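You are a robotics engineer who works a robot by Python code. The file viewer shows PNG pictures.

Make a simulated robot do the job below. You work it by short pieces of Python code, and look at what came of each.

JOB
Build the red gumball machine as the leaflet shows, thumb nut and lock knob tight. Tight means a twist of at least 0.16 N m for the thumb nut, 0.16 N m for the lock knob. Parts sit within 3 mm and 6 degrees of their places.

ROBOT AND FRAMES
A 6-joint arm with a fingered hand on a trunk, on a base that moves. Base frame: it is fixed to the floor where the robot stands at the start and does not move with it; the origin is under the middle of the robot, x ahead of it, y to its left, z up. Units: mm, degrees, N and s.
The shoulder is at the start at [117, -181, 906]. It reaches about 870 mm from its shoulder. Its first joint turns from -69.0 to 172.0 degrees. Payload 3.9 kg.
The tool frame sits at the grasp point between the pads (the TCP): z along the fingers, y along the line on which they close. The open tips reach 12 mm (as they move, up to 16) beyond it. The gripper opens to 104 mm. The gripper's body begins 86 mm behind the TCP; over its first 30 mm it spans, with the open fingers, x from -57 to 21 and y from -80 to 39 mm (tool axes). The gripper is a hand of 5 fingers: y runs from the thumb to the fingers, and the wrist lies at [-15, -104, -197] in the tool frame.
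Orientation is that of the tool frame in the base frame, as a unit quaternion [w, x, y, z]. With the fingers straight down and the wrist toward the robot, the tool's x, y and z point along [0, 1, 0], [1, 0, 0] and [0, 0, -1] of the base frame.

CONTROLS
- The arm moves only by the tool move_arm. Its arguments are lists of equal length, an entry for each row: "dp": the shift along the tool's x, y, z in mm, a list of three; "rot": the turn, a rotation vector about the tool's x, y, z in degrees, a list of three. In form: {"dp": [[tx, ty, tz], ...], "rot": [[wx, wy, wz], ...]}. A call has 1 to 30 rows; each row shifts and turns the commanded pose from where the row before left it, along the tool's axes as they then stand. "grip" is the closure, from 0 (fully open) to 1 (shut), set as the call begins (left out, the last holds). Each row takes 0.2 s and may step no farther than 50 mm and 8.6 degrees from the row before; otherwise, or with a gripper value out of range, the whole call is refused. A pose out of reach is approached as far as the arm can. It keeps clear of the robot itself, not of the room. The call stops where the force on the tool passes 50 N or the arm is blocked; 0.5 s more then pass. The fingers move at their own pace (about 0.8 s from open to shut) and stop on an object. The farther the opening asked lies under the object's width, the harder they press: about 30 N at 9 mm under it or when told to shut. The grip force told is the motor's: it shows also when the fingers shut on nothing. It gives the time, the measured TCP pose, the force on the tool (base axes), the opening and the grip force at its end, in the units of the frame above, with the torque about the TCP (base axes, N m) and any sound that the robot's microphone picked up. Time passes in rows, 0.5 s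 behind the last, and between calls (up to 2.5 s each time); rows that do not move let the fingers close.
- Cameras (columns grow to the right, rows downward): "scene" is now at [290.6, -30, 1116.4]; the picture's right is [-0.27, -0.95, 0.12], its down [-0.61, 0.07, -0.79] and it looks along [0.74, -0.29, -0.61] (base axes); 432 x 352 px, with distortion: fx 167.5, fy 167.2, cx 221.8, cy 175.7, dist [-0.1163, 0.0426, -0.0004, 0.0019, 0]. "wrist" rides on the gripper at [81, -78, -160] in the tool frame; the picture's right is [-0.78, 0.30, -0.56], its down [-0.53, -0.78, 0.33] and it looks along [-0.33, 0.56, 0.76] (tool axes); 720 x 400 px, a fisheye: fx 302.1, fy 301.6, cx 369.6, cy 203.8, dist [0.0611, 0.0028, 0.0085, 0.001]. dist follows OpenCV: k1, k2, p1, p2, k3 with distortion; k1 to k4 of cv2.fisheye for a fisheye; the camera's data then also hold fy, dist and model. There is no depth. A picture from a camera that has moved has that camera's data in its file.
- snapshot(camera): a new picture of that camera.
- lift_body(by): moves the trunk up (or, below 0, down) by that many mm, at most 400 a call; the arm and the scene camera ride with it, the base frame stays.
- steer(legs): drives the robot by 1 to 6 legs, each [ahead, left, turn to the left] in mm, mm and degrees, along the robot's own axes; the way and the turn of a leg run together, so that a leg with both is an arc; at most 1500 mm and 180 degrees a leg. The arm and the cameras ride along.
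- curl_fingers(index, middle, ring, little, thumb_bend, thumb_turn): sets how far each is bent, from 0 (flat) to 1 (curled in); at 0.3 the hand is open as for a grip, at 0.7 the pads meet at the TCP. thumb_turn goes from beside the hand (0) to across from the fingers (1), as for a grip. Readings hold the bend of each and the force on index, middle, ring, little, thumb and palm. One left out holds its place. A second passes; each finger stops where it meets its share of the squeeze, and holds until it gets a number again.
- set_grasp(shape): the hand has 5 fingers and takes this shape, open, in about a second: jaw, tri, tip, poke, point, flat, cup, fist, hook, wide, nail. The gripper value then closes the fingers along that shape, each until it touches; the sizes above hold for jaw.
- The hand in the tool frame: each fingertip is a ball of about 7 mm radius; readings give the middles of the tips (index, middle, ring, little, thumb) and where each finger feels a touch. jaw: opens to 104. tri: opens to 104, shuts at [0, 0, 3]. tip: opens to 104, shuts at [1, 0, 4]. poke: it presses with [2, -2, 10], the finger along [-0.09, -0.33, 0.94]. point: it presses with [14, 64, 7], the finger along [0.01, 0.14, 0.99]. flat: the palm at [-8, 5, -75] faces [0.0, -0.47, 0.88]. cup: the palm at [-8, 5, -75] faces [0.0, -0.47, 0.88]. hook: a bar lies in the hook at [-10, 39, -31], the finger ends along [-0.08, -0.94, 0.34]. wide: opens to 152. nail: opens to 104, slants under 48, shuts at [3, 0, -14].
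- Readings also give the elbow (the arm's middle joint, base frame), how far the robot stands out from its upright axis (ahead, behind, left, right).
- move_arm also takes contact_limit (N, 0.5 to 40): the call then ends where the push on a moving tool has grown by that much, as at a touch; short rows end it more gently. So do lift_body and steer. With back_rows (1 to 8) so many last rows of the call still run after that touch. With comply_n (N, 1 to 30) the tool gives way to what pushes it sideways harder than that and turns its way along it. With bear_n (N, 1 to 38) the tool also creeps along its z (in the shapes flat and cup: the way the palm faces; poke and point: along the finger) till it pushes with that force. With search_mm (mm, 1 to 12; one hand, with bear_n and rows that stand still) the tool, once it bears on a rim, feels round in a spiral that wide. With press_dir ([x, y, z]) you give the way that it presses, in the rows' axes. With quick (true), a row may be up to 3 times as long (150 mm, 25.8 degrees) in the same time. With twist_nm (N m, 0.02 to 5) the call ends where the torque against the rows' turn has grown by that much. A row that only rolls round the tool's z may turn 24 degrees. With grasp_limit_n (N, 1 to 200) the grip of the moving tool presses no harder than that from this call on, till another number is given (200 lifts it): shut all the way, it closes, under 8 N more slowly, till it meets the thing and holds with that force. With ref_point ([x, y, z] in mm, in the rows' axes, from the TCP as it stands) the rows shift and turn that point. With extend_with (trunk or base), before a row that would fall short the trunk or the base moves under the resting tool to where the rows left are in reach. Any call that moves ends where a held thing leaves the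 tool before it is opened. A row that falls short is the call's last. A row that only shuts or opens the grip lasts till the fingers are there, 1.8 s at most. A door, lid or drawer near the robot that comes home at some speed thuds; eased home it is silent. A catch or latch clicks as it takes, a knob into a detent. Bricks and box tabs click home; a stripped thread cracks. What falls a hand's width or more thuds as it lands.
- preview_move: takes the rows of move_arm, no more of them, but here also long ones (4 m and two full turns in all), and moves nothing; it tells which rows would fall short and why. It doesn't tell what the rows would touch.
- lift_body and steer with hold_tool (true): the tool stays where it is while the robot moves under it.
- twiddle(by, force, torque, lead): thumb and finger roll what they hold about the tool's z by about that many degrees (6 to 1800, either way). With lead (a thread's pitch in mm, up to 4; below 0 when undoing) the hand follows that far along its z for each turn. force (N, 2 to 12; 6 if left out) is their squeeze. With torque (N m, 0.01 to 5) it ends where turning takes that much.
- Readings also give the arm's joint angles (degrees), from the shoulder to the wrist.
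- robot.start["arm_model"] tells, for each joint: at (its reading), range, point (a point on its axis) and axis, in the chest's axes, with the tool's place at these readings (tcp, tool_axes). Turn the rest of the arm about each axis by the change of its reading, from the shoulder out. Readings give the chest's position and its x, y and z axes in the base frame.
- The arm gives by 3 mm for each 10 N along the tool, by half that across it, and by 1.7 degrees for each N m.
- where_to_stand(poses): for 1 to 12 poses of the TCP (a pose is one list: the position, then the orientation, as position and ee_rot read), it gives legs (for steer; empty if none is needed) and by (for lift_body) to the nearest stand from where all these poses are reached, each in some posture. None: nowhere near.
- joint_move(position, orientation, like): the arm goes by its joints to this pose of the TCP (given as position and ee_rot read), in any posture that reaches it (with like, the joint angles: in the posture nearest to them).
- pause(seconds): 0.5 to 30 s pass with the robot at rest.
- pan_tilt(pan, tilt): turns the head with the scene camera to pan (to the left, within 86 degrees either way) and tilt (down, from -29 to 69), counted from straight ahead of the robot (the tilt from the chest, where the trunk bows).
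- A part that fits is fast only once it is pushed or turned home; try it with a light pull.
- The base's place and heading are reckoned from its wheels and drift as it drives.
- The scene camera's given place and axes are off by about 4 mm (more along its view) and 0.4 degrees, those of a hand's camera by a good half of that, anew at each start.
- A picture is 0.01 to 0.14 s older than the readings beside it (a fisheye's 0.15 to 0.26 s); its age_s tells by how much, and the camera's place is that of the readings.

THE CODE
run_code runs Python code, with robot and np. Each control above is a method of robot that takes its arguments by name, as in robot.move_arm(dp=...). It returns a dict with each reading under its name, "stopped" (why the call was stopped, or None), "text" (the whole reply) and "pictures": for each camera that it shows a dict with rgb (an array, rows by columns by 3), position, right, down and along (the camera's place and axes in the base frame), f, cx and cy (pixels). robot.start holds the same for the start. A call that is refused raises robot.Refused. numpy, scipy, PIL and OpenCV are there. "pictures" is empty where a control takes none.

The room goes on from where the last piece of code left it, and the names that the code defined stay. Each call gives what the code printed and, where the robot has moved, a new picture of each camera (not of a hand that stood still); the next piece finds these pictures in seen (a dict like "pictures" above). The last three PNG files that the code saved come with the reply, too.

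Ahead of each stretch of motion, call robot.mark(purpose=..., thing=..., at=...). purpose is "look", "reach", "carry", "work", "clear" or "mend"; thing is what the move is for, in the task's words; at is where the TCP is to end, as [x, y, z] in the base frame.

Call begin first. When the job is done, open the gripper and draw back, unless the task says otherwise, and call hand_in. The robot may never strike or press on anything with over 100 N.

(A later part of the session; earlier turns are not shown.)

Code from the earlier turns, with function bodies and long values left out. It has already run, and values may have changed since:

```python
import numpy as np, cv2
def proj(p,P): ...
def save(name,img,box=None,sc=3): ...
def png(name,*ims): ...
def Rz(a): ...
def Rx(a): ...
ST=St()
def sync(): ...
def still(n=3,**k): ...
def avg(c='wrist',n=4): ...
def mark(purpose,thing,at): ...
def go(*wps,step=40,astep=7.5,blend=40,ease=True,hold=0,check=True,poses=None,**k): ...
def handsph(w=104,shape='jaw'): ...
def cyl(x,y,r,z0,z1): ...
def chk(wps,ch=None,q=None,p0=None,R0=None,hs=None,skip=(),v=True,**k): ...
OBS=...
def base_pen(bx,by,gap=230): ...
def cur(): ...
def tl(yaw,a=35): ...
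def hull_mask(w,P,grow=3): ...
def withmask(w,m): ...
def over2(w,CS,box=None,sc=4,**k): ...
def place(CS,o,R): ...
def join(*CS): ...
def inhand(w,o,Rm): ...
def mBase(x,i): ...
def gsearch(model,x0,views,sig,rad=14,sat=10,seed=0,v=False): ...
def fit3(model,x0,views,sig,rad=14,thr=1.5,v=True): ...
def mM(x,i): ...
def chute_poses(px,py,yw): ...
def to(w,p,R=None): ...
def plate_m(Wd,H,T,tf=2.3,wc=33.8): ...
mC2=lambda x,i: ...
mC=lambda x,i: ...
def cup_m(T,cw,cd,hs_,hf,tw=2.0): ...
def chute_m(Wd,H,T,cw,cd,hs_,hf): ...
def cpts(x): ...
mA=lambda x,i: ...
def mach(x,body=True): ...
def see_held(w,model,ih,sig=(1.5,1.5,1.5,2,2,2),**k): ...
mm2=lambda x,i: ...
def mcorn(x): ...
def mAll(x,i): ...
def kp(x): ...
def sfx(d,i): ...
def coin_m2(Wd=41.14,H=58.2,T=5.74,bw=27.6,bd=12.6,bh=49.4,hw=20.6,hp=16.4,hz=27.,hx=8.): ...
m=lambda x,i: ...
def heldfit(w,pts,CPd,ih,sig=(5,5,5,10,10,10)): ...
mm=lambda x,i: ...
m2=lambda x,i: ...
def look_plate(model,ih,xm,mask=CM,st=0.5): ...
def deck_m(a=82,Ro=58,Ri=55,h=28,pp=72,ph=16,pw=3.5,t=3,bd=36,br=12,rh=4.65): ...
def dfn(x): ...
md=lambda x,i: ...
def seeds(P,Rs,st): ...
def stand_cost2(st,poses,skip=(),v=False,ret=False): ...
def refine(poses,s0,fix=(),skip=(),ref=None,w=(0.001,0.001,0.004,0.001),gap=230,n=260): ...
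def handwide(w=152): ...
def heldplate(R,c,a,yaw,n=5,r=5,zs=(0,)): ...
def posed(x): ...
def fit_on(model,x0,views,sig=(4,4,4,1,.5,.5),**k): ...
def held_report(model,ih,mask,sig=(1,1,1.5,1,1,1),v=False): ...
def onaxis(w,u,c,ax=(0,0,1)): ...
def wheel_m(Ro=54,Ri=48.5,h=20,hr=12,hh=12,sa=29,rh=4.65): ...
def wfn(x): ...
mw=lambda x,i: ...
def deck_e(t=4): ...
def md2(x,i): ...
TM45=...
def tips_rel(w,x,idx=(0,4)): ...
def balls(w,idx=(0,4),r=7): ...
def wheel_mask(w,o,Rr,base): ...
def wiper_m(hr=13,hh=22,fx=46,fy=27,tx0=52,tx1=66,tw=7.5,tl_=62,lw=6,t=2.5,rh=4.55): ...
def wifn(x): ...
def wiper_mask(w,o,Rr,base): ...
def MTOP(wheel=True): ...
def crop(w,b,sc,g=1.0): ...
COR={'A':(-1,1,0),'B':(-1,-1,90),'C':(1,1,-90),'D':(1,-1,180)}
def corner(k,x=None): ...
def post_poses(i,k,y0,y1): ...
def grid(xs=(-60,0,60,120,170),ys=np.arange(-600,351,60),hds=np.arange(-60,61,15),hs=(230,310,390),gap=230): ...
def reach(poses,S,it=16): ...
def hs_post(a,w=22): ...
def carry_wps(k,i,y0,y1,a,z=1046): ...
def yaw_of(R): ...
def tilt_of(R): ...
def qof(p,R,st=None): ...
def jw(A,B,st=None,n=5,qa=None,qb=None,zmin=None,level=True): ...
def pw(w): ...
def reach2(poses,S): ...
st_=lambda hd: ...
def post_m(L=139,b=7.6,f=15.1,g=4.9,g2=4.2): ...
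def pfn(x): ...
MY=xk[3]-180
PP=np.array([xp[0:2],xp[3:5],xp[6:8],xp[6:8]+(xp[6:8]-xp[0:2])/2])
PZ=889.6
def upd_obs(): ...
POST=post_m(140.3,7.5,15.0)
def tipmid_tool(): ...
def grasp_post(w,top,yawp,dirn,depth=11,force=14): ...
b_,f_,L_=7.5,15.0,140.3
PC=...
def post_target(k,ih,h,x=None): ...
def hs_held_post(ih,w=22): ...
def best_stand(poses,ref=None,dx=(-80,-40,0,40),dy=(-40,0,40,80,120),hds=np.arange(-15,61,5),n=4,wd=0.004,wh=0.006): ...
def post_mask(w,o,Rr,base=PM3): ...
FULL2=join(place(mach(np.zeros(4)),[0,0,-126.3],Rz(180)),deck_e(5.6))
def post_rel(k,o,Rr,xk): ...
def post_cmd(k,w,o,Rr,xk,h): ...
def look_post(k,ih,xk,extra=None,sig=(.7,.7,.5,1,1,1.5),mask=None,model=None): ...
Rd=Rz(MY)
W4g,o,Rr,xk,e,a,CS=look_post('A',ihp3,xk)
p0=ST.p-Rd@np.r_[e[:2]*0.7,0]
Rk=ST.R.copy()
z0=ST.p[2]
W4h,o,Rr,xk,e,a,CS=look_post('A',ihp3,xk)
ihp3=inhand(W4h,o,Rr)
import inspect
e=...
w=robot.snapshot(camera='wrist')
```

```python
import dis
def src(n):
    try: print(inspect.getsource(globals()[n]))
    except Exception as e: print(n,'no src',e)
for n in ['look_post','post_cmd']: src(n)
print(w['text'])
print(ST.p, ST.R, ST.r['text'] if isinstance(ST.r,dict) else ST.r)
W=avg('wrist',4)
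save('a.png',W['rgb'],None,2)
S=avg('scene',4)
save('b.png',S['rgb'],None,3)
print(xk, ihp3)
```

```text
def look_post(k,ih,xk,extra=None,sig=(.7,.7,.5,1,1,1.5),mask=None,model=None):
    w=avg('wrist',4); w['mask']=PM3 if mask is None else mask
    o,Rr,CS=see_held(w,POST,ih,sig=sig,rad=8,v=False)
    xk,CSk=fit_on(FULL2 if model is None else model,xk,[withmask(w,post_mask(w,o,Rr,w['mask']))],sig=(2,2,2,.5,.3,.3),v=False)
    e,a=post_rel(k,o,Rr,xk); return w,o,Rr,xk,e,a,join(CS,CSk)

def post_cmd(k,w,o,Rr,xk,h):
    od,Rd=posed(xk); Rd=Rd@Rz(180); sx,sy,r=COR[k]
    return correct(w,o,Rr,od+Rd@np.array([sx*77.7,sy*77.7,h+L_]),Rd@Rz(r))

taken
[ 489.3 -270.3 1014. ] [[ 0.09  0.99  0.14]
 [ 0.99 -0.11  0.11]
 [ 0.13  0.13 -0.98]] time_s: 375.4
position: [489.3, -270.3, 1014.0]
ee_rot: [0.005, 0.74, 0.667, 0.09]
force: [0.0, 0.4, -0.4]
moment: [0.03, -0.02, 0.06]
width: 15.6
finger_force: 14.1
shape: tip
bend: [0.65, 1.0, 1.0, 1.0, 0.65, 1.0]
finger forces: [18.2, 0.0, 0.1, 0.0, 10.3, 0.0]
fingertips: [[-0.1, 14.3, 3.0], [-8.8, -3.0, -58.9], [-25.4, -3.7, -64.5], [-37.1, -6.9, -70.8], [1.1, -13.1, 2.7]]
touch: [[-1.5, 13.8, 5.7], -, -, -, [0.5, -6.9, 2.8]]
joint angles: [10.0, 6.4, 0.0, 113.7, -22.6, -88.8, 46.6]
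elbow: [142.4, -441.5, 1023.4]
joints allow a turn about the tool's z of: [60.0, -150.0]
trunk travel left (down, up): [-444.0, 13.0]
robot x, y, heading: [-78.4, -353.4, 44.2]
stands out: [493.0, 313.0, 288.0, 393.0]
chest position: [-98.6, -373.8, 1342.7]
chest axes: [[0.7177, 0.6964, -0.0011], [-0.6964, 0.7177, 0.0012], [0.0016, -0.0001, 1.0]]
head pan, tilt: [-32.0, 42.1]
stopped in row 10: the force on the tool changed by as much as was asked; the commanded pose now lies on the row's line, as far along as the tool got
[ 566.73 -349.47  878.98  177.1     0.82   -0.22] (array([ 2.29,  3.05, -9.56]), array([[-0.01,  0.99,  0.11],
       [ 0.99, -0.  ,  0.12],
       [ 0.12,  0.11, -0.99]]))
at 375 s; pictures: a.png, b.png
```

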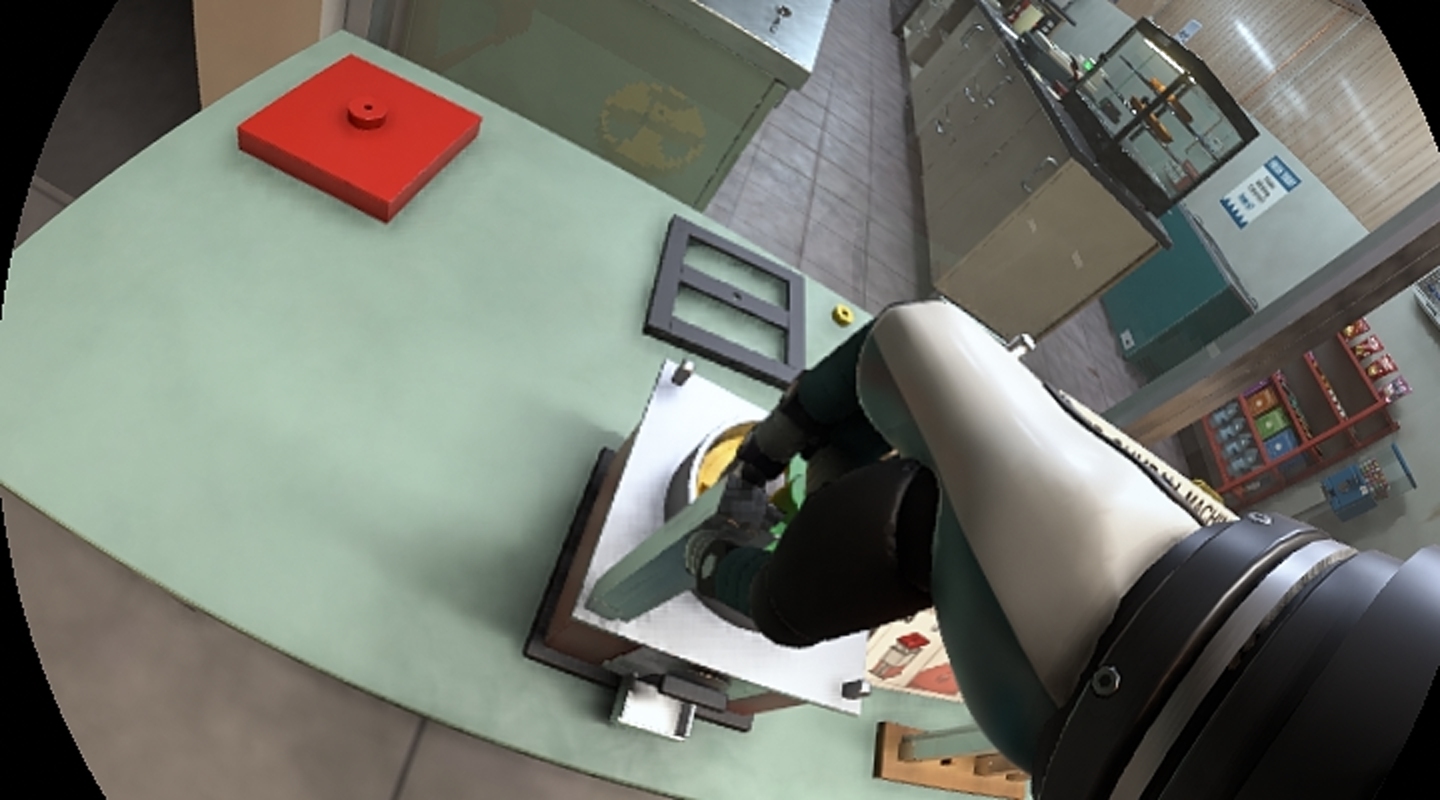

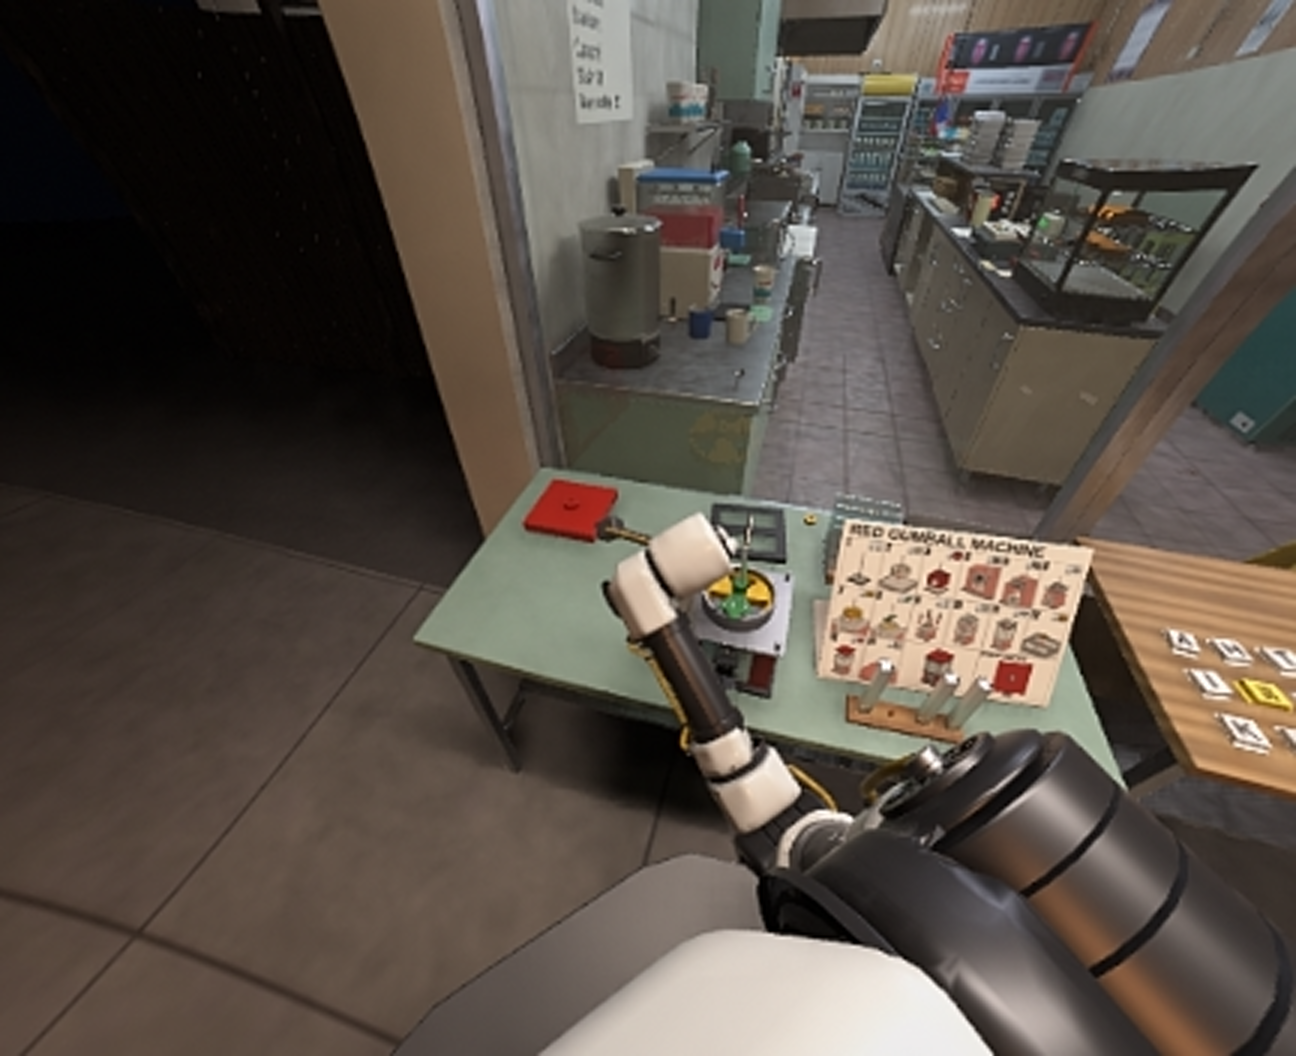

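```python
w,o,Rr,xk2,e,a,CS=look_post('A',ihp3,xk)
print(e,a,xk2)
save('a.png',W['rgb'],(270,220,420,340),9)
over2(w,CS,(270,220,420,340),9)
print(PC); print(L_)
print(OBS.keys() if isinstance(OBS,dict) else OBS)
```

```text
held [ 487.42 -266.32 1029.37] [ 0.31 -1.25 -6.69]
bottom rel pin [-2.54  2.03  9.18] angles [-0.49 -1.13 -3.79]
[-2.54  2.03  9.18] [-0.49 -1.13 -3.79] [ 566.72 -349.45  879.07  177.12    0.78   -0.21]
box (270, 220, 420, 340) sc 9
{'a': (-7.5, 7.5, 0), 'b': (7.5, 7.5, 0), 'c': (7.5, -7.5, 0), 'd': (-7.5, -7.5, 0), 'A': (-7.5, 7.5, -140.3), 'B': (7.5, 7.5, -140.3), 'C': (7.5, -7.5, -140.3), 'D': (-7.5, -7.5, -140.3), 'y1': (-4.6, -15.0, 0), 'y2': (4.6, -15.0, 0), 'x1': (15.0, 4.6, 0), 'x2': (15.0, -4.6, 0), 'Y1': (-4.2, -15.0, -140.3), 'Y2': (4.2, -15.0, -140.3), 'X1': (15.0, 4.2, -140.3), 'X2': (15.0, -4.2, -140.3)}
140.3
dict_keys(['table', 'rod', 'leaflet', 'posts', 'lid', 'panes', 'glass', 'body', 'deckp', 'ring', 'pin-1-1', 'pin-11', 'pin1-1', 'pin11', 'frame', 'wiperhub'])
at 375 s; pictures: a.png
```

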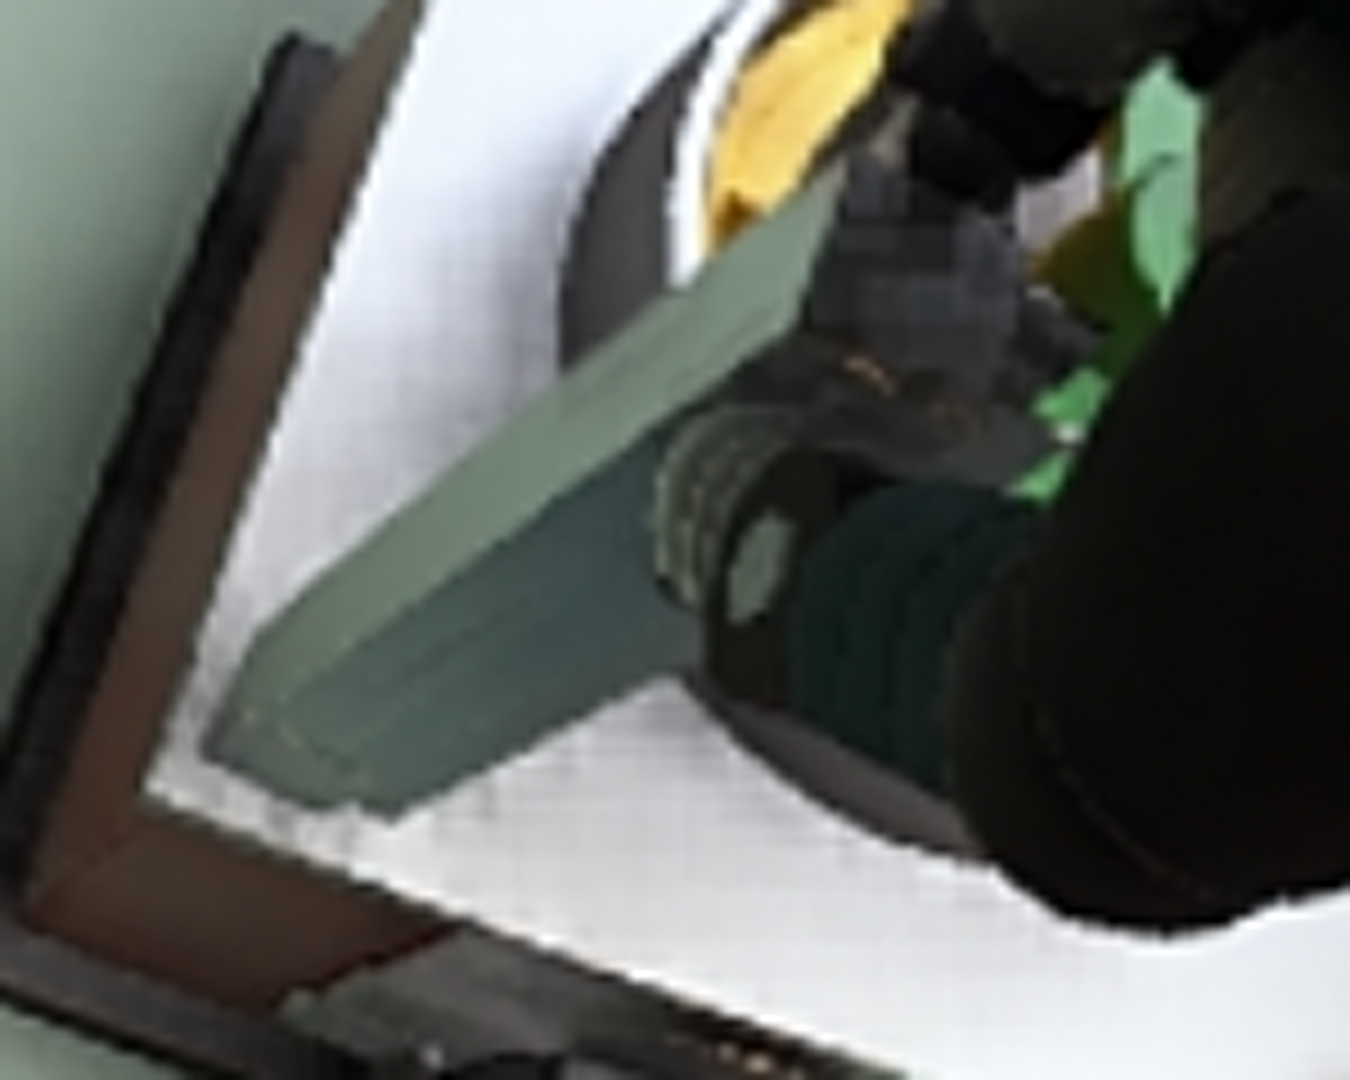

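```python
od,Rd=posed(xk2); Rd=Rd@Rz(180)
def seated(k,xk,h=0,dyaw=0):
    od,Rd=posed(xk); Rd=Rd@Rz(180); sx,sy,r=COR[k]
    return od+Rd@np.array([sx*77.7,sy*77.7,h+L_]),Rd@Rz(r+dyaw)
def c2p(pts,box,sc): return {k:(box[0]+(v[0]+.5)/sc-.5,box[1]+(v[1]+.5)/sc-.5) for k,v in pts.items()}
pts=c2p({'A':(200,755),'B':(255,635),'D':(325,810),'Y1':(390,822),'a':(800,330),'b':(845,160)},(270,220),9)
for h in (0,3,6):
    o_,R_=seated('A',xk2,h)
    print(h,{k:np.round(proj(W,o_+R_@np.array(PC[k])).ravel()-pts[k],1).tolist() for k in pts})
o_,R_=seated('A',xk2,0)
CS=join(place(POST,o_,R_),place(FULL2,*posed(xk2)))
im=over2(W,CS,(270,220,420,340),9)
print(type(im))
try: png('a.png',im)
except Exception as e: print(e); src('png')
o1,R1=heldfit(W,pts,PC,ihp3)
post_rel('A',o1,R1,xk2)
```

```text
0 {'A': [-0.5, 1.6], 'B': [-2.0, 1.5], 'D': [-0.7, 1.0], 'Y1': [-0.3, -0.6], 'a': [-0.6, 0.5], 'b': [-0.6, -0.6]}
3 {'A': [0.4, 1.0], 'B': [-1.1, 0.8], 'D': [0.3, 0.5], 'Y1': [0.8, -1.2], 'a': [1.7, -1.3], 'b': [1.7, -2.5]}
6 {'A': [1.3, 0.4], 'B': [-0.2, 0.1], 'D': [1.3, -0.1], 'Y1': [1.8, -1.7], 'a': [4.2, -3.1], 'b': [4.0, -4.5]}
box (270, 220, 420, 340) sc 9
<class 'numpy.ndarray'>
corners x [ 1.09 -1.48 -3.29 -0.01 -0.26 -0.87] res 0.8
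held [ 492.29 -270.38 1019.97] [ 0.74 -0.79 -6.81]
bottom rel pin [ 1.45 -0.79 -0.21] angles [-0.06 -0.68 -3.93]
at 375 s; pictures: a.png
```

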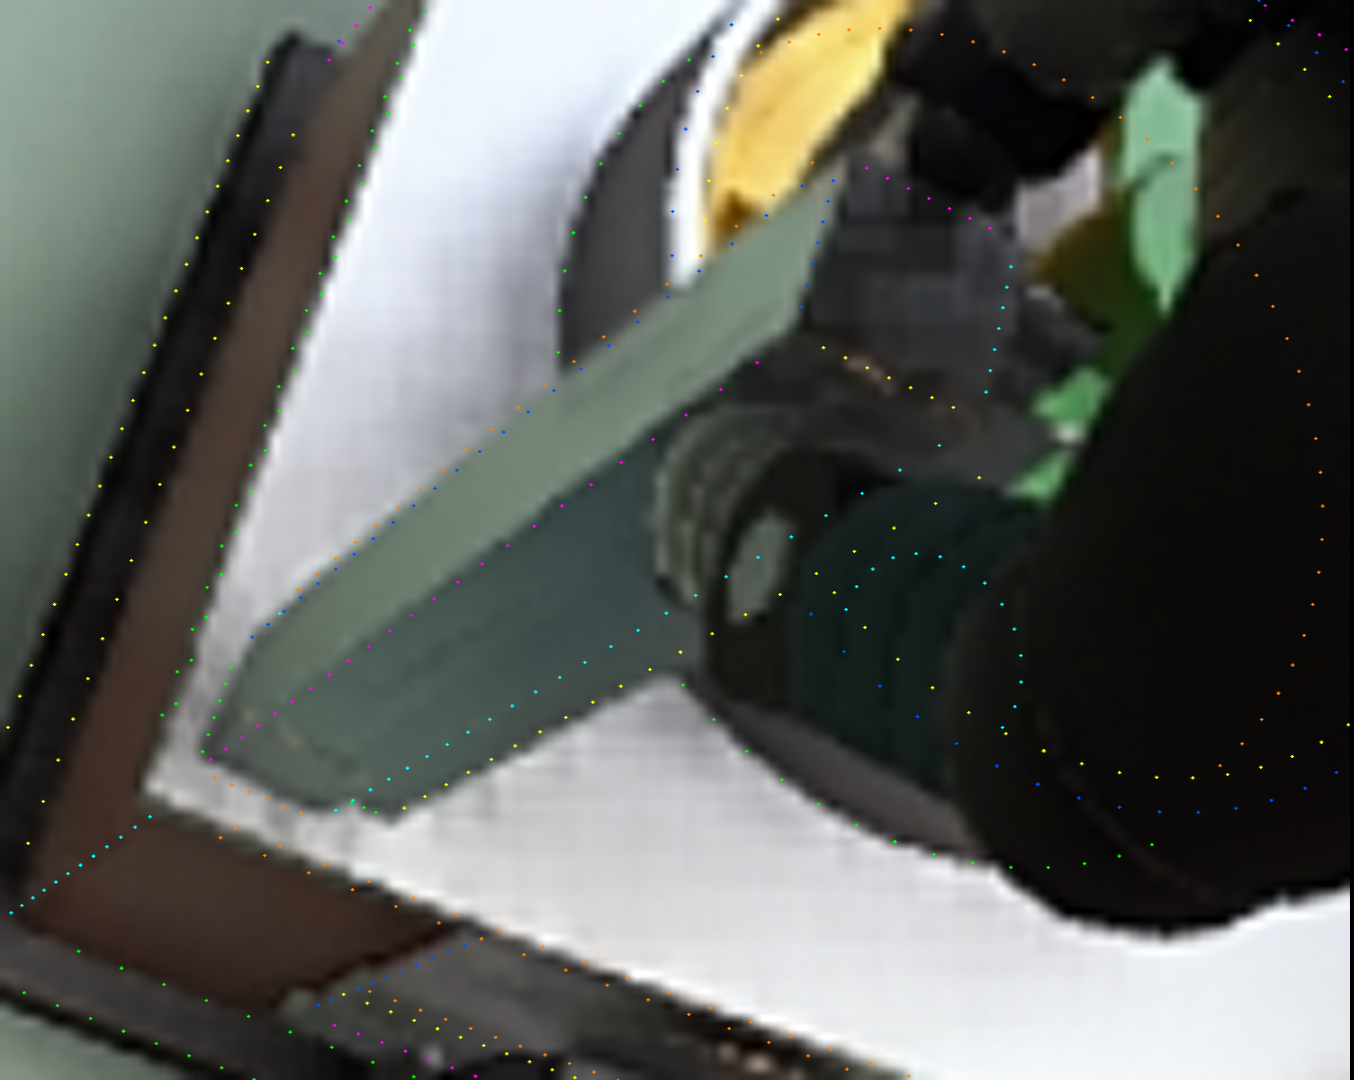

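```python
mark('clear','post',ST.p+[0,0,45])
r=still(2,grip=1-40/104)
print(r['text'])
W=avg('wrist',3)
png('a.png',over2(W,CS,(270,200,420,340),8))
```

```text
t 377.1 stop None | p [ 489.2 -270.3 1014.2] err [-0.1  0.   0.2] rerr [ 0.02  0.16 -0.08] | F [-1.2, -0.1, -0.8] M [-0.03, 0.07, -0.03] | w 42.6 gf 0.1 [10.2, 0.0, 0.0, 0.0, 0.0, 0.0] | q [10.1, 6.3, 0.0, 113.7, -22.6, -88.9, 46.7]
   > mean force: [-0.68, 0.2, -1.66]
   > touch: [[-0.7, 30.7, 2.6], -, -, -, -]
   > joints allow a turn about the tool's z of: [60.0, -150.0]
time_s: 377.1
position: [489.2, -270.3, 1014.2]
ee_rot: [0.004, 0.74, 0.666, 0.089]
force: [-1.2, -0.1, -0.8]
mean force: [-0.68, 0.2, -1.66]
moment: [-0.03, 0.07, -0.03]
width: 42.6
finger_force: 0.1
shape: tip
bend: [0.52, 0.93, 0.95, 0.96, 0.54, 1.0]
finger forces: [10.2, 0.0, 0.0, 0.0, 0.0, 0.0]
fingertips: [[0.4, 30.2, 4.2], [-7.7, -3.5, -47.2], [-24.7, -7.2, -55.4], [-37.5, -8.7, -61.7], [-0.2, -28.1, 3.1]]
touch: [[-0.7, 30.7, 2.6], -, -, -, -]
joint angles: [10.1, 6.3, 0.0, 113.7, -22.6, -88.9, 46.7]
elbow: [142.4, -441.5, 1023.4]
joints allow a turn about the tool's z of: [60.0, -150.0]
trunk travel left (down, up): [-444.0, 13.0]
robot x, y, heading: [-78.4, -353.4, 44.2]
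stands out: [500.0, 313.0, 288.0, 393.0]
chest position: [-98.7, -373.8, 1342.7]
chest axes: [[0.7177, 0.6964, -0.0011], [-0.6964, 0.7177, 0.0011], [0.0016, -0.0001, 1.0]]
head pan, tilt: [-32.0, 42.1]
box (270, 200, 420, 340) sc 8
at 377 s; pictures: scene, wrist, a.png
```

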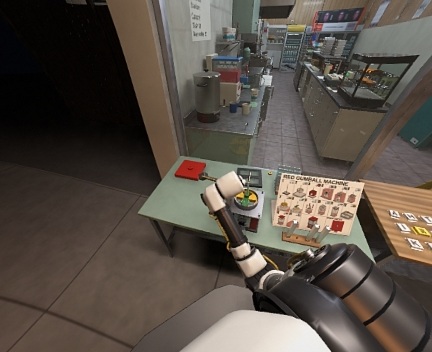

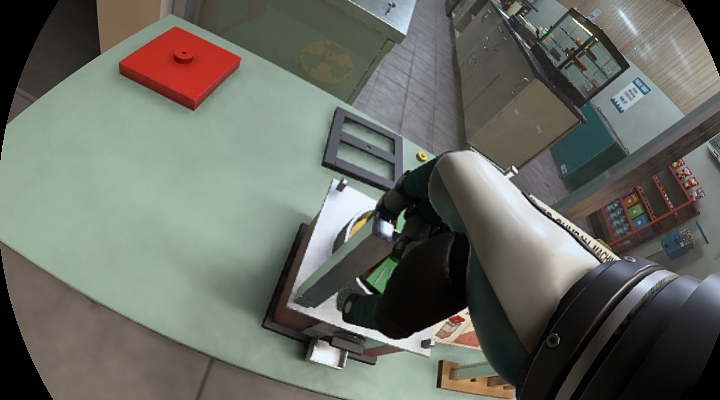

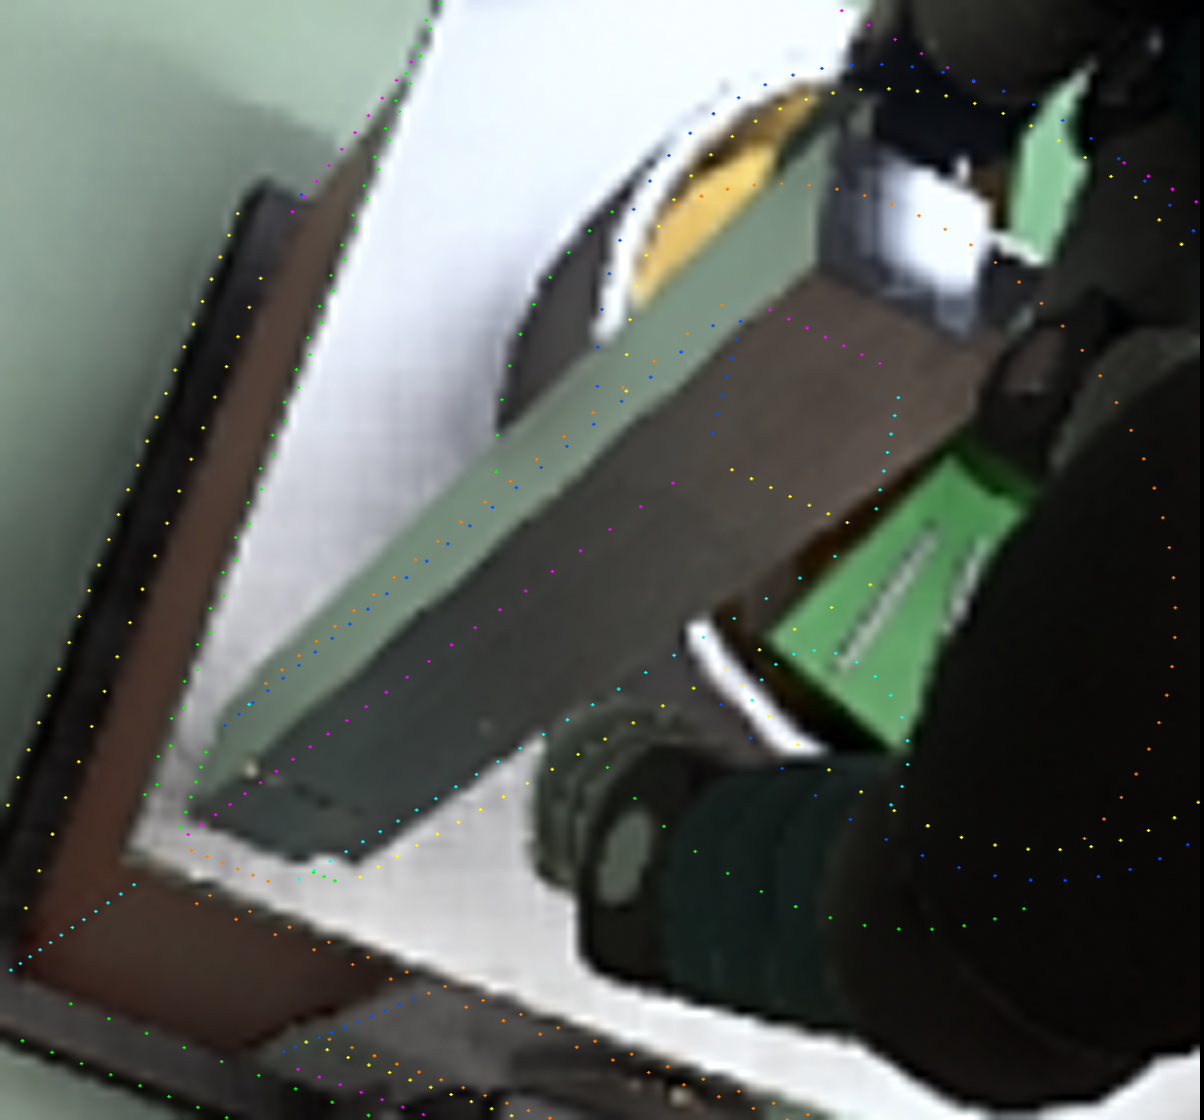

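```python
sync()
tipI=np.array(ST.r['fingertips'][0]); c=ST.p+ST.R@tipI; print(c)
def about(c,ang,shift=(0,0,0),p=None,R=None):
    p=ST.p if p is None else p; R=ST.R if R is None else R
    return c+Rz(ang)@(p-c)+np.array(shift,float),Rz(ang)@R
wp=[about(c,a,(a/30*2.0,0,0)) for a in (5,10,15,20,25,30)]
print(chk(wp,hs=handsph(42,'tip'),skip=('pin-11',)))
mark('mend','post',wp[-1][0])
r=go(*wp,step=4,astep=4,blend=1,contact_limit=2.5)
W=avg('wrist',3)
save('a.png',W['rgb'],(250,180,430,350),7)
```

```text
[ 519.59 -272.82 1013.88]
err 0.0 sv 60 margin 20 dq 8 q [  0.  32. 121.  15. -77.  38.] {'rod': (26, 8), 'ring': (97, 21), 'wiperhub': (101, 27), 'deckp': (122, 37)}
{'q': array([  0.29,  31.59, 121.36,  14.7 , -76.9 ,  37.7 ]), 'err': np.float64(3.8679889740962903e-13), 'sv': np.float64(60.179525409010104), 'm': 19.89321790630372, 'C': {'table': (261.7435089626276, 37), 'rod': (26.004800223568132, 8), 'leaflet': (244.89707573286157, 31), 'posts': (240.96640644704405, 44), 'lid': (441.62604807342944, 21), 'panes': (358.6147561282375, 31), 'glass': (573.829354343417, 8), 'body': (130.96591887403392, 37), 'deckp': (122.19780512365543, 37), 'ring': (96.5583906153099, 21), 'pin-1-1': (156.7632558840341, 37), 'pin1-1': (205.52528942155078, 31), 'pin11': (164.55593713860068, 21), 'frame': (380.71254798408535, 21), 'wiperhub': (101.1230446228437, 27)}, 'cl': 26.004800223568132}
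t 380.1 stop None | p [ 494.3 -285.8 1013.7] err [ 0.29  0.03 -0.5 ] rerr [0.04 0.07 0.12] | F [0.3, -0.7, -0.3] M [0.01, 0.01, 0.02] | w 42.3 gf 0.0 [0.1, 0.0, 0.0, 0.1, 0.1, 0.1] | q [0.2, 31.2, 0.0, 121.3, 14.3, -76.8, 37.5]
   > joints allow a turn about the tool's z of: [80.0, -120.0]
at 380 s; pictures: scene, wrist, a.png
```

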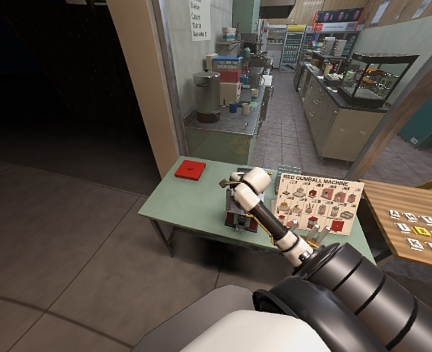

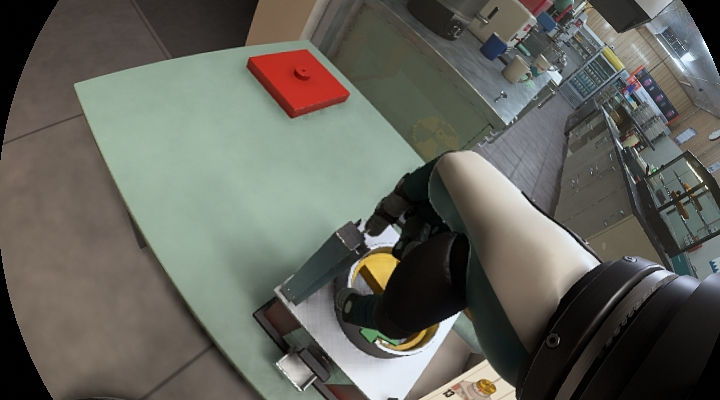

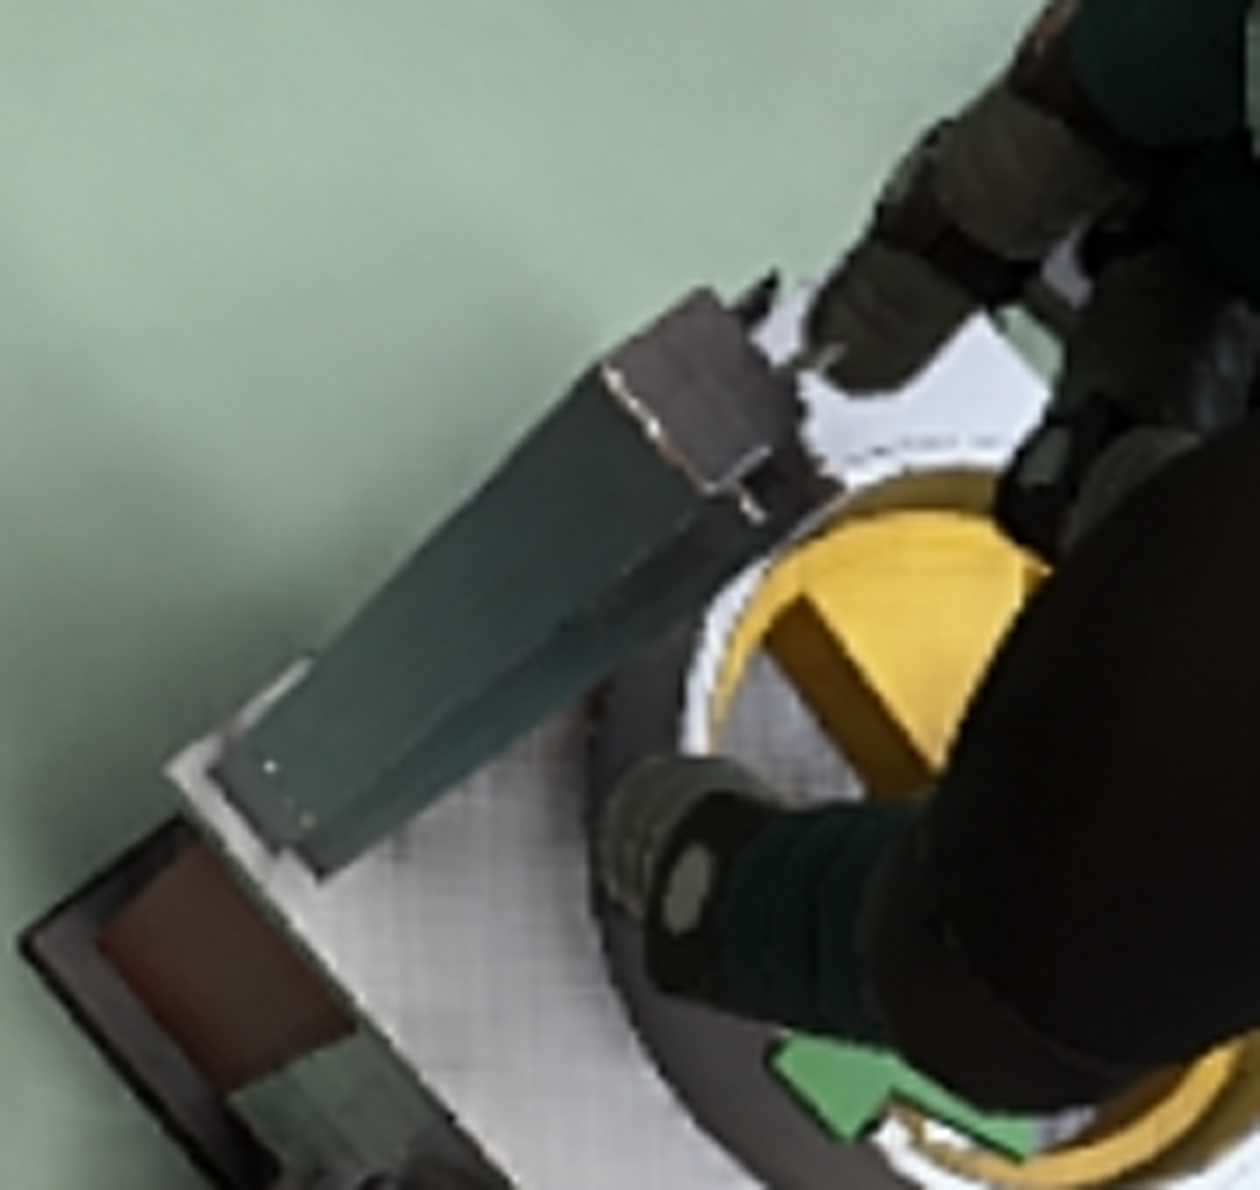

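```python
WA=W
o_,R_=seated('A',xk2,0)
m=np.maximum(TM45,hull_mask(W,np.array([PC[k] for k in PC])@R_.T+o_,4))
xk3,CSk=fit_on(FULL2,xk2,[withmask(W,m)],sig=(3,3,3,.7,.5,.5))
print(xk3)
pts=c2p({'A':(207,770),'D':(277,857),'Y1':(322,882),'a':(600,365),'b':(706,285),'d':(708,492),'y1':(762,520),'x1':(778,270),'y2':(843,487)},(250,180),7)
ih_=inhand(W,*seated('A',xk3))
o1,R1=heldfit(W,pts,PC,ih_,sig=(1,1,.7,2,2,10))
post_rel('A',o1,R1,xk3)
png('a.png',over2(W,join(place(POST,o1,R1),CSk),(250,180,430,350),7))
```

```text
x [ 568.69 -350.24  880.22  176.58    0.21   -0.08] 
 sd [0.2  0.23 0.48 0.17 0.2  0.11] n [141] mad [0.14]
[ 568.69 -350.24  880.22  176.58    0.21   -0.08]
corners x [ 0.27  0.55 -0.45 -0.18  0.02 -0.62] res 3.0
held [ 496.03 -267.99 1020.22] [ 0.03 -0.05 -4.04]
bottom rel pin [ 0.4   0.15 -0.51] angles [-0.18  0.01 -0.62]
box (250, 180, 430, 350) sc 7
at 380 s; pictures: a.png
```

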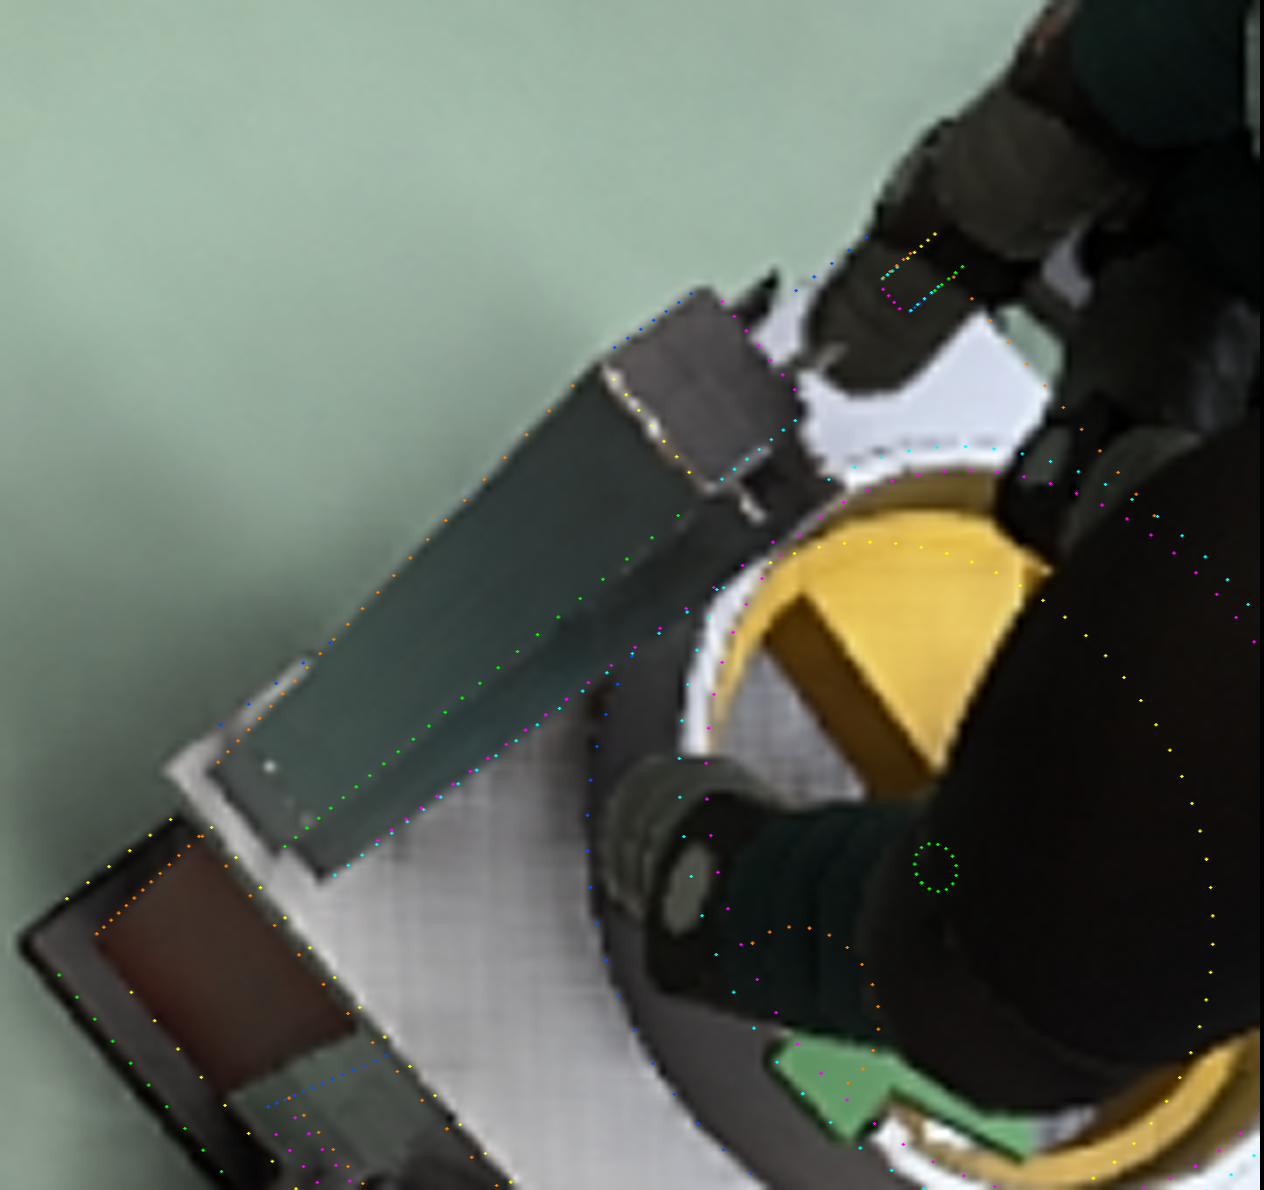

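```python
MC=np.array([568.0,-349.8]); MY=-3.2; upd_obs()
def add_post(k):
    c=corner(k); OBS['post'+k]=cyl(c[0],c[1],13,879,1020)
add_post('A')
print(cur())
for i in (0,2,3):
    for y in (45,-135):
        for t in (8,):
            print('pick',i,y,t); best_stand([(np.r_[PP[i],PZ-8],tl(y-1.5,t)),(np.r_[PP[i],PZ+60],tl(y-1.5,t))],ref=np.r_[-40,-350,25,396],dx=(-80,-40,0),dy=(-80,0,80),hds=np.arange(-40,61,5),n=2)
for k,ys in (('C',(-45,135)),('B',(135,-45)),('D',(-135,45))):
    for y in ys:
        print('place',k,y); c=corner(k); best_stand([(np.r_[c,1012],tl(y+MY,8)),(np.r_[c,1050],tl(y+MY,8))],ref=np.r_[-40,-350,25,396],dx=(-80,-40,0),dy=(-80,0,80),hds=np.arange(-40,61,5),n=2)
```

```text
[ -78.4 -353.4   44.2  394. ]
pick 0 45 8
[ -40. -350.   15.  396.] 0.06 [0. 0.] [  3.  40.  94.  63. -66. -27.]
[ -40. -350.   10.  396.] 0.09 [0. 0.] [ 11.  31.  90.  57. -74. -32.]
pick 0 -135 8
[ -40. -270.   -5.  396.] 3.66 [2.6 3.2] [ 51.  -6.  23. -33. -98. 142.]
[ -40. -350.   -5.  396.] 4.85 [4.7 4.1] [  51.  -13.   22.  -35. -101.  148.]
pick 2 45 8
[ -40. -350.    5.  396.] 0.12 [0. 0.] [ 20.  34.  74.  65. -77. -47.]
[ -40. -350.    0.  396.] 0.15 [0. 0.] [ 27.  27.  69.  58. -81. -51.]
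pick 2 -135 8
[ -40. -270.    0.  396.] 2.89 [2.1 2.4] [ 48.   8.  27. -27. -95. 134.]
[ -40. -350.   -5.  396.] 3.20 [2.3 3. ] [ 50.  -4.  25. -33. -97. 140.]
pick 3 45 8
[ -40. -350.    5.  396.] 0.12 [0. 0.] [ 24.  38.  64.  69. -77. -54.]
[ -40. -350.    0.  396.] 0.26 [0.1 0. ] [ 32.  31.  58.  61. -81. -58.]
pick 3 -135 8
[ -40. -270.    5.  396.] 2.62 [2.  2.2] [ 45.  18.  30. -21. -94. 131.]
[ -40. -350.   -5.  396.] 3.44 [3.3 2. ] [ 53.   1.  19. -31. -93. 138.]
place C -45
[ -40. -350.   30.  396.] 0.03 [0. 0.] [ 47.  -5.  55. -38. -88.  81.]
[ -40. -350.   35.  396.] 0.06 [0. 0.] [ 43.   1.  62. -35. -91.  80.]
place C 135
[ -40. -270.   60.  396.] 18.54 [10. 18.] [  46.   56.   35.   69. -115. -103.]
[ -40. -350.   60.  396.] 22.06 [21.9 13.7] [  57.   46.   28.   57. -114. -102.]
place B 135
[ -80. -430.   50.  396.] 3.29 [1.8 2.8] [  16.   57.   89.   96. -104.  -70.]
[ -40. -430.   45.  396.] 3.47 [2.4 3. ] [  17.   50.   97.   92. -108.  -64.]
place B -45
[-120. -270.   15.  396.] 0.51 [0. 0.] [ 28.  -1.  90. -30. -92.  58.]
[-120. -270.   20.  396.] 0.64 [0.  0.2] [ 24.   6.  95. -25. -96.  61.]
place D -135
[ -80. -270.   45.  396.] 16.30 [15.8 13.5] [ 89.  32.   2. -27. -86. 153.]
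[ -80. -430.   60.  396.] 18.01 [16.2 17.4] [  43.   38.   32.   11. -115.  159.]
place D 45
[ -40. -350.   25.  396.] 0.00 [0. 0.] [ 36.  27.  78.  44. -82. -17.]
[ -40. -350.   20.  396.] 0.03 [0. 0.] [ 41.  19.  72.  39. -84. -22.]
at 380 s; pictures: none, as the robot has not moved
```

```python
def bs(poses,ref=np.r_[-40,-350,20,396],dx=(-120,-80,-40,0),dy=(-160,-80,0,80,160),hds=np.arange(-40,71,10),hs=(396,)):
    S=np.array([[ref[0]+a,ref[1]+b,h,z] for a in dx for b in dy for h in hds for z in hs if base_pen(ref[0]+a,ref[1]+b)<=0],float)
    C,Q=reach2(poses,S); c=C.max(1)+0.003*np.linalg.norm(S[:,:2]-ref[:2],axis=1)+0.005*np.abs(S[:,2]-ref[2]); j=c.argmin()
    return '%s %.2f %s %s'%(S[j].round(),c[j],C[j].round(1),Q[j,0].round())
for y in (-135,-45,135):
  for t,b in ((-15,0),(8,0),(25,0),(8,12),(-15,12),(8,-10)):
    R=tl(y-1.5,t)@Rx(-b)
    print('pick3',y,t,b,bs([(np.r_[PP[3],PZ-8],R),(np.r_[PP[3],PZ+60],R)]))
for k,ys in (('B',(45,135)),('D',(135,-45,45))):
    for y in ys:
      for t,b in ((-15,0),(8,0),(25,0),(8,12),(-15,12),(8,-10)):
        R=tl(y+MY,t)@Rx(-b); c=corner(k)
        print('place',k,y,t,b,bs([(np.r_[c,1012],R),(np.r_[c,1050],R)]))
```

```text
pick3 -135 -15 0 [ -40. -430.   40.  396.] 14.69 [14.3  8.9] [  -4.   56.   76.   60. -115.  160.]
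pick3 -135 8 0 [ -40. -190.   20.  396.] 3.40 [2.3 2.9] [ 29.  41.  37.   2. -93. 130.]
pick3 -135 25 0 [ -40. -270.    0.  396.] 0.34 [0. 0.] [ 37.  10.  41. -35. -88. 142.]
pick3 -135 8 12 [ -40. -190.   30.  396.] 6.24 [3.8 5.7] [ 25.  46.  27.   1. -93. 134.]
pick3 -135 -15 12 [ -80. -350.   50.  396.] 10.39 [ 8.1 10.1] [  14.   54.   26.   32. -109.  128.]
pick3 -135 8 -10 [ -40. -350.  -10.  396.] 1.30 [1.2 1. ] [ 48.  -2.  32. -27. -92. 132.]
pick3 -45 -15 0 [ -40. -350.   20.  396.] 0.00 [0. 0.] [ -1.  34.  90.  -5. -86.  63.]
pick3 -45 8 0 [ -40. -350.   10.  396.] 0.05 [0. 0.] [ -0.  31.  93.   2. -68.  66.]
pick3 -45 25 0 [ -40. -350.    0.  396.] 0.10 [0. 0.] [  5.  23.  90.   8. -53.  59.]
pick3 -45 8 12 [ -40. -350.   10.  396.] 0.05 [0. 0.] [ -4.  26.  92. -17. -60.  74.]
pick3 -45 -15 12 [ -40. -350.   20.  396.] 0.00 [0. 0.] [ -6.  30.  91. -20. -79.  68.]
pick3 -45 8 -10 [ -40. -350.   10.  396.] 0.05 [0. 0.] [  4.  35.  91.  16. -73.  61.]
pick3 135 -15 0 [ -40. -510.   20.  396.] 1.92 [0.8 1.4] [  17.   39.   75.   77. -103. -121.]
pick3 135 8 0 [ -80. -510.   40.  396.] 4.87 [3.8 4.3] [  12.   53.   60.   83. -107. -112.]
pick3 135 25 0 [ -80. -510.   50.  396.] 8.74 [8.1 7.4] [  13.   55.   45.   78. -114. -110.]
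pick3 135 8 12 [ -40. -510.   40.  396.] 5.77 [5.2 4.6] [   8.   55.   57.   96. -110. -114.]
pick3 135 -15 12 [ -40. -510.   30.  396.] 2.40 [1.5 1.9] [  11.   52.   64.   98. -102. -128.]
pick3 135 8 -10 [ -80. -510.   40.  396.] 4.23 [1.4 3.6] [   3.   56.   75.   81.  -99. -103.]
place B 45 -15 0 [ -40. -350.   20.  396.] 0.00 [0. 0.] [ 12.   3. 120.   5. -93. -24.]
place B 45 8 0 [ -40. -350.   20.  396.] 0.00 [0. 0.] [ 13.  23. 116.  41. -91.  -2.]
place B 45 25 0 [ -40. -350.   20.  396.] 0.00 [0. 0.] [ 14.  33. 108.  64. -83.   4.]
place B 45 8 12 [ -40. -350.   20.  396.] 0.00 [0. 0.] [  3.  30. 121.  44. -71.   0.]
place B 45 -15 12 [ -40. -350.   20.  396.] 0.00 [0. 0.] [  3.  11. 126.  15. -77. -21.]
place B 45 8 -10 [ -80. -350.   30.  396.] 0.17 [0. 0.] [ 14.  39. 109.  51. -91.   5.]
place B 135 -15 0 [ -40. -350.   30.  396.] 0.37 [0.  0.3] [ 14.  48. 105.  90. -97. -85.]
place B 135 8 0 [ -80. -430.   50.  396.] 3.20 [1.8 2.8] [  16.   57.   89.   96. -104.  -70.]
place B 135 25 0 [ -40. -510.   60.  396.] 4.81 [3.6 4.1] [  16.   56.   86.  100. -110.  -53.]
place B 135 8 12 [ -40. -510.   50.  396.] 1.36 [0.3 0.7] [  19.   49.   89.   99. -102.  -65.]
place B 135 -15 12 [ -40. -350.   30.  396.] 0.36 [0.  0.3] [  18.   48.   94.  101. -100.  -92.]
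place B 135 8 -10 [ -40. -430.   50.  396.] 3.27 [1.9 2.9] [  7.  61. 106.  92. -99. -60.]
place D 135 -15 0 [ -40. -510.   50.  396.] 0.85 [0.2 0.1] [ 35.  46.  67.  77. -98. -95.]
place D 135 8 0 [ -40. -510.   70.  396.] 7.06 [5.7 6.3] [  23.   67.   51.   95. -104.  -89.]
place D 135 25 0 [ -40. -510.   70.  396.] 37.09 [28.3 36.4] [  70.   46.   11.   43. -115. -114.]
place D 135 8 12 [ -40. -430.   70.  396.] 18.35 [17.9 11.1] [  24.   70.   31.  103. -115. -104.]
place D 135 -15 12 [ -40. -510.   50.  396.] 3.43 [2.8 2.8] [  44.   45.   49.   83. -103. -106.]
place D 135 8 -10 [ -40. -510.   70.  396.] 5.74 [4.3 5. ] [  15.   69.   63.   93. -100.  -82.]
place D -45 -15 0 [ -40. -350.   20.  396.] 0.10 [0.1 0. ] [ 56.  -3.  37. -41. -92.  64.]
place D -45 8 0 [ -40. -350.   20.  396.] 0.00 [0. 0.] [ 40.  -1.  69. -32. -87.  67.]
place D -45 25 0 [ -40. -350.   20.  396.] 0.00 [0. 0.] [ 30.   2.  83. -24. -77.  74.]
place D -45 8 12 [ -40. -350.   20.  396.] 0.00 [0. 0.] [ 36.  -4.  68. -47. -80.  72.]
place D -45 -15 12 [ -40. -350.   20.  396.] 0.00 [0. 0.] [ 49.  -5.  43. -54. -88.  65.]
place D -45 8 -10 [ -40. -350.   20.  396.] 0.00 [0. 0.] [ 43.   3.  68. -19. -92.  65.]
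place D 45 -15 0 [ -40. -350.   20.  396.] 0.00 [0. 0.] [ 34.  11.  84.  13. -79. -28.]
place D 45 8 0 [ -40. -350.   20.  396.] 0.00 [0. 0.] [ 41.  19.  72.  39. -84. -22.]
place D 45 25 0 [ -40. -350.   30.  396.] 0.05 [0. 0.] [ 35.  39.  69.  68. -81. -14.]
place D 45 8 12 [ -40. -350.   20.  396.] 0.00 [0. 0.] [ 32.  24.  82.  47. -72. -20.]
place D 45 -15 12 [ -40. -350.   20.  396.] 0.00 [0. 0.] [ 27.  15.  92.  23. -68. -28.]
place D 45 8 -10 [ -40. -350.   20.  396.] 0.00 [0. 0.] [ 50.  16.  60.  30. -90. -25.]
at 380 s; pictures: none, as the robot has not moved
```

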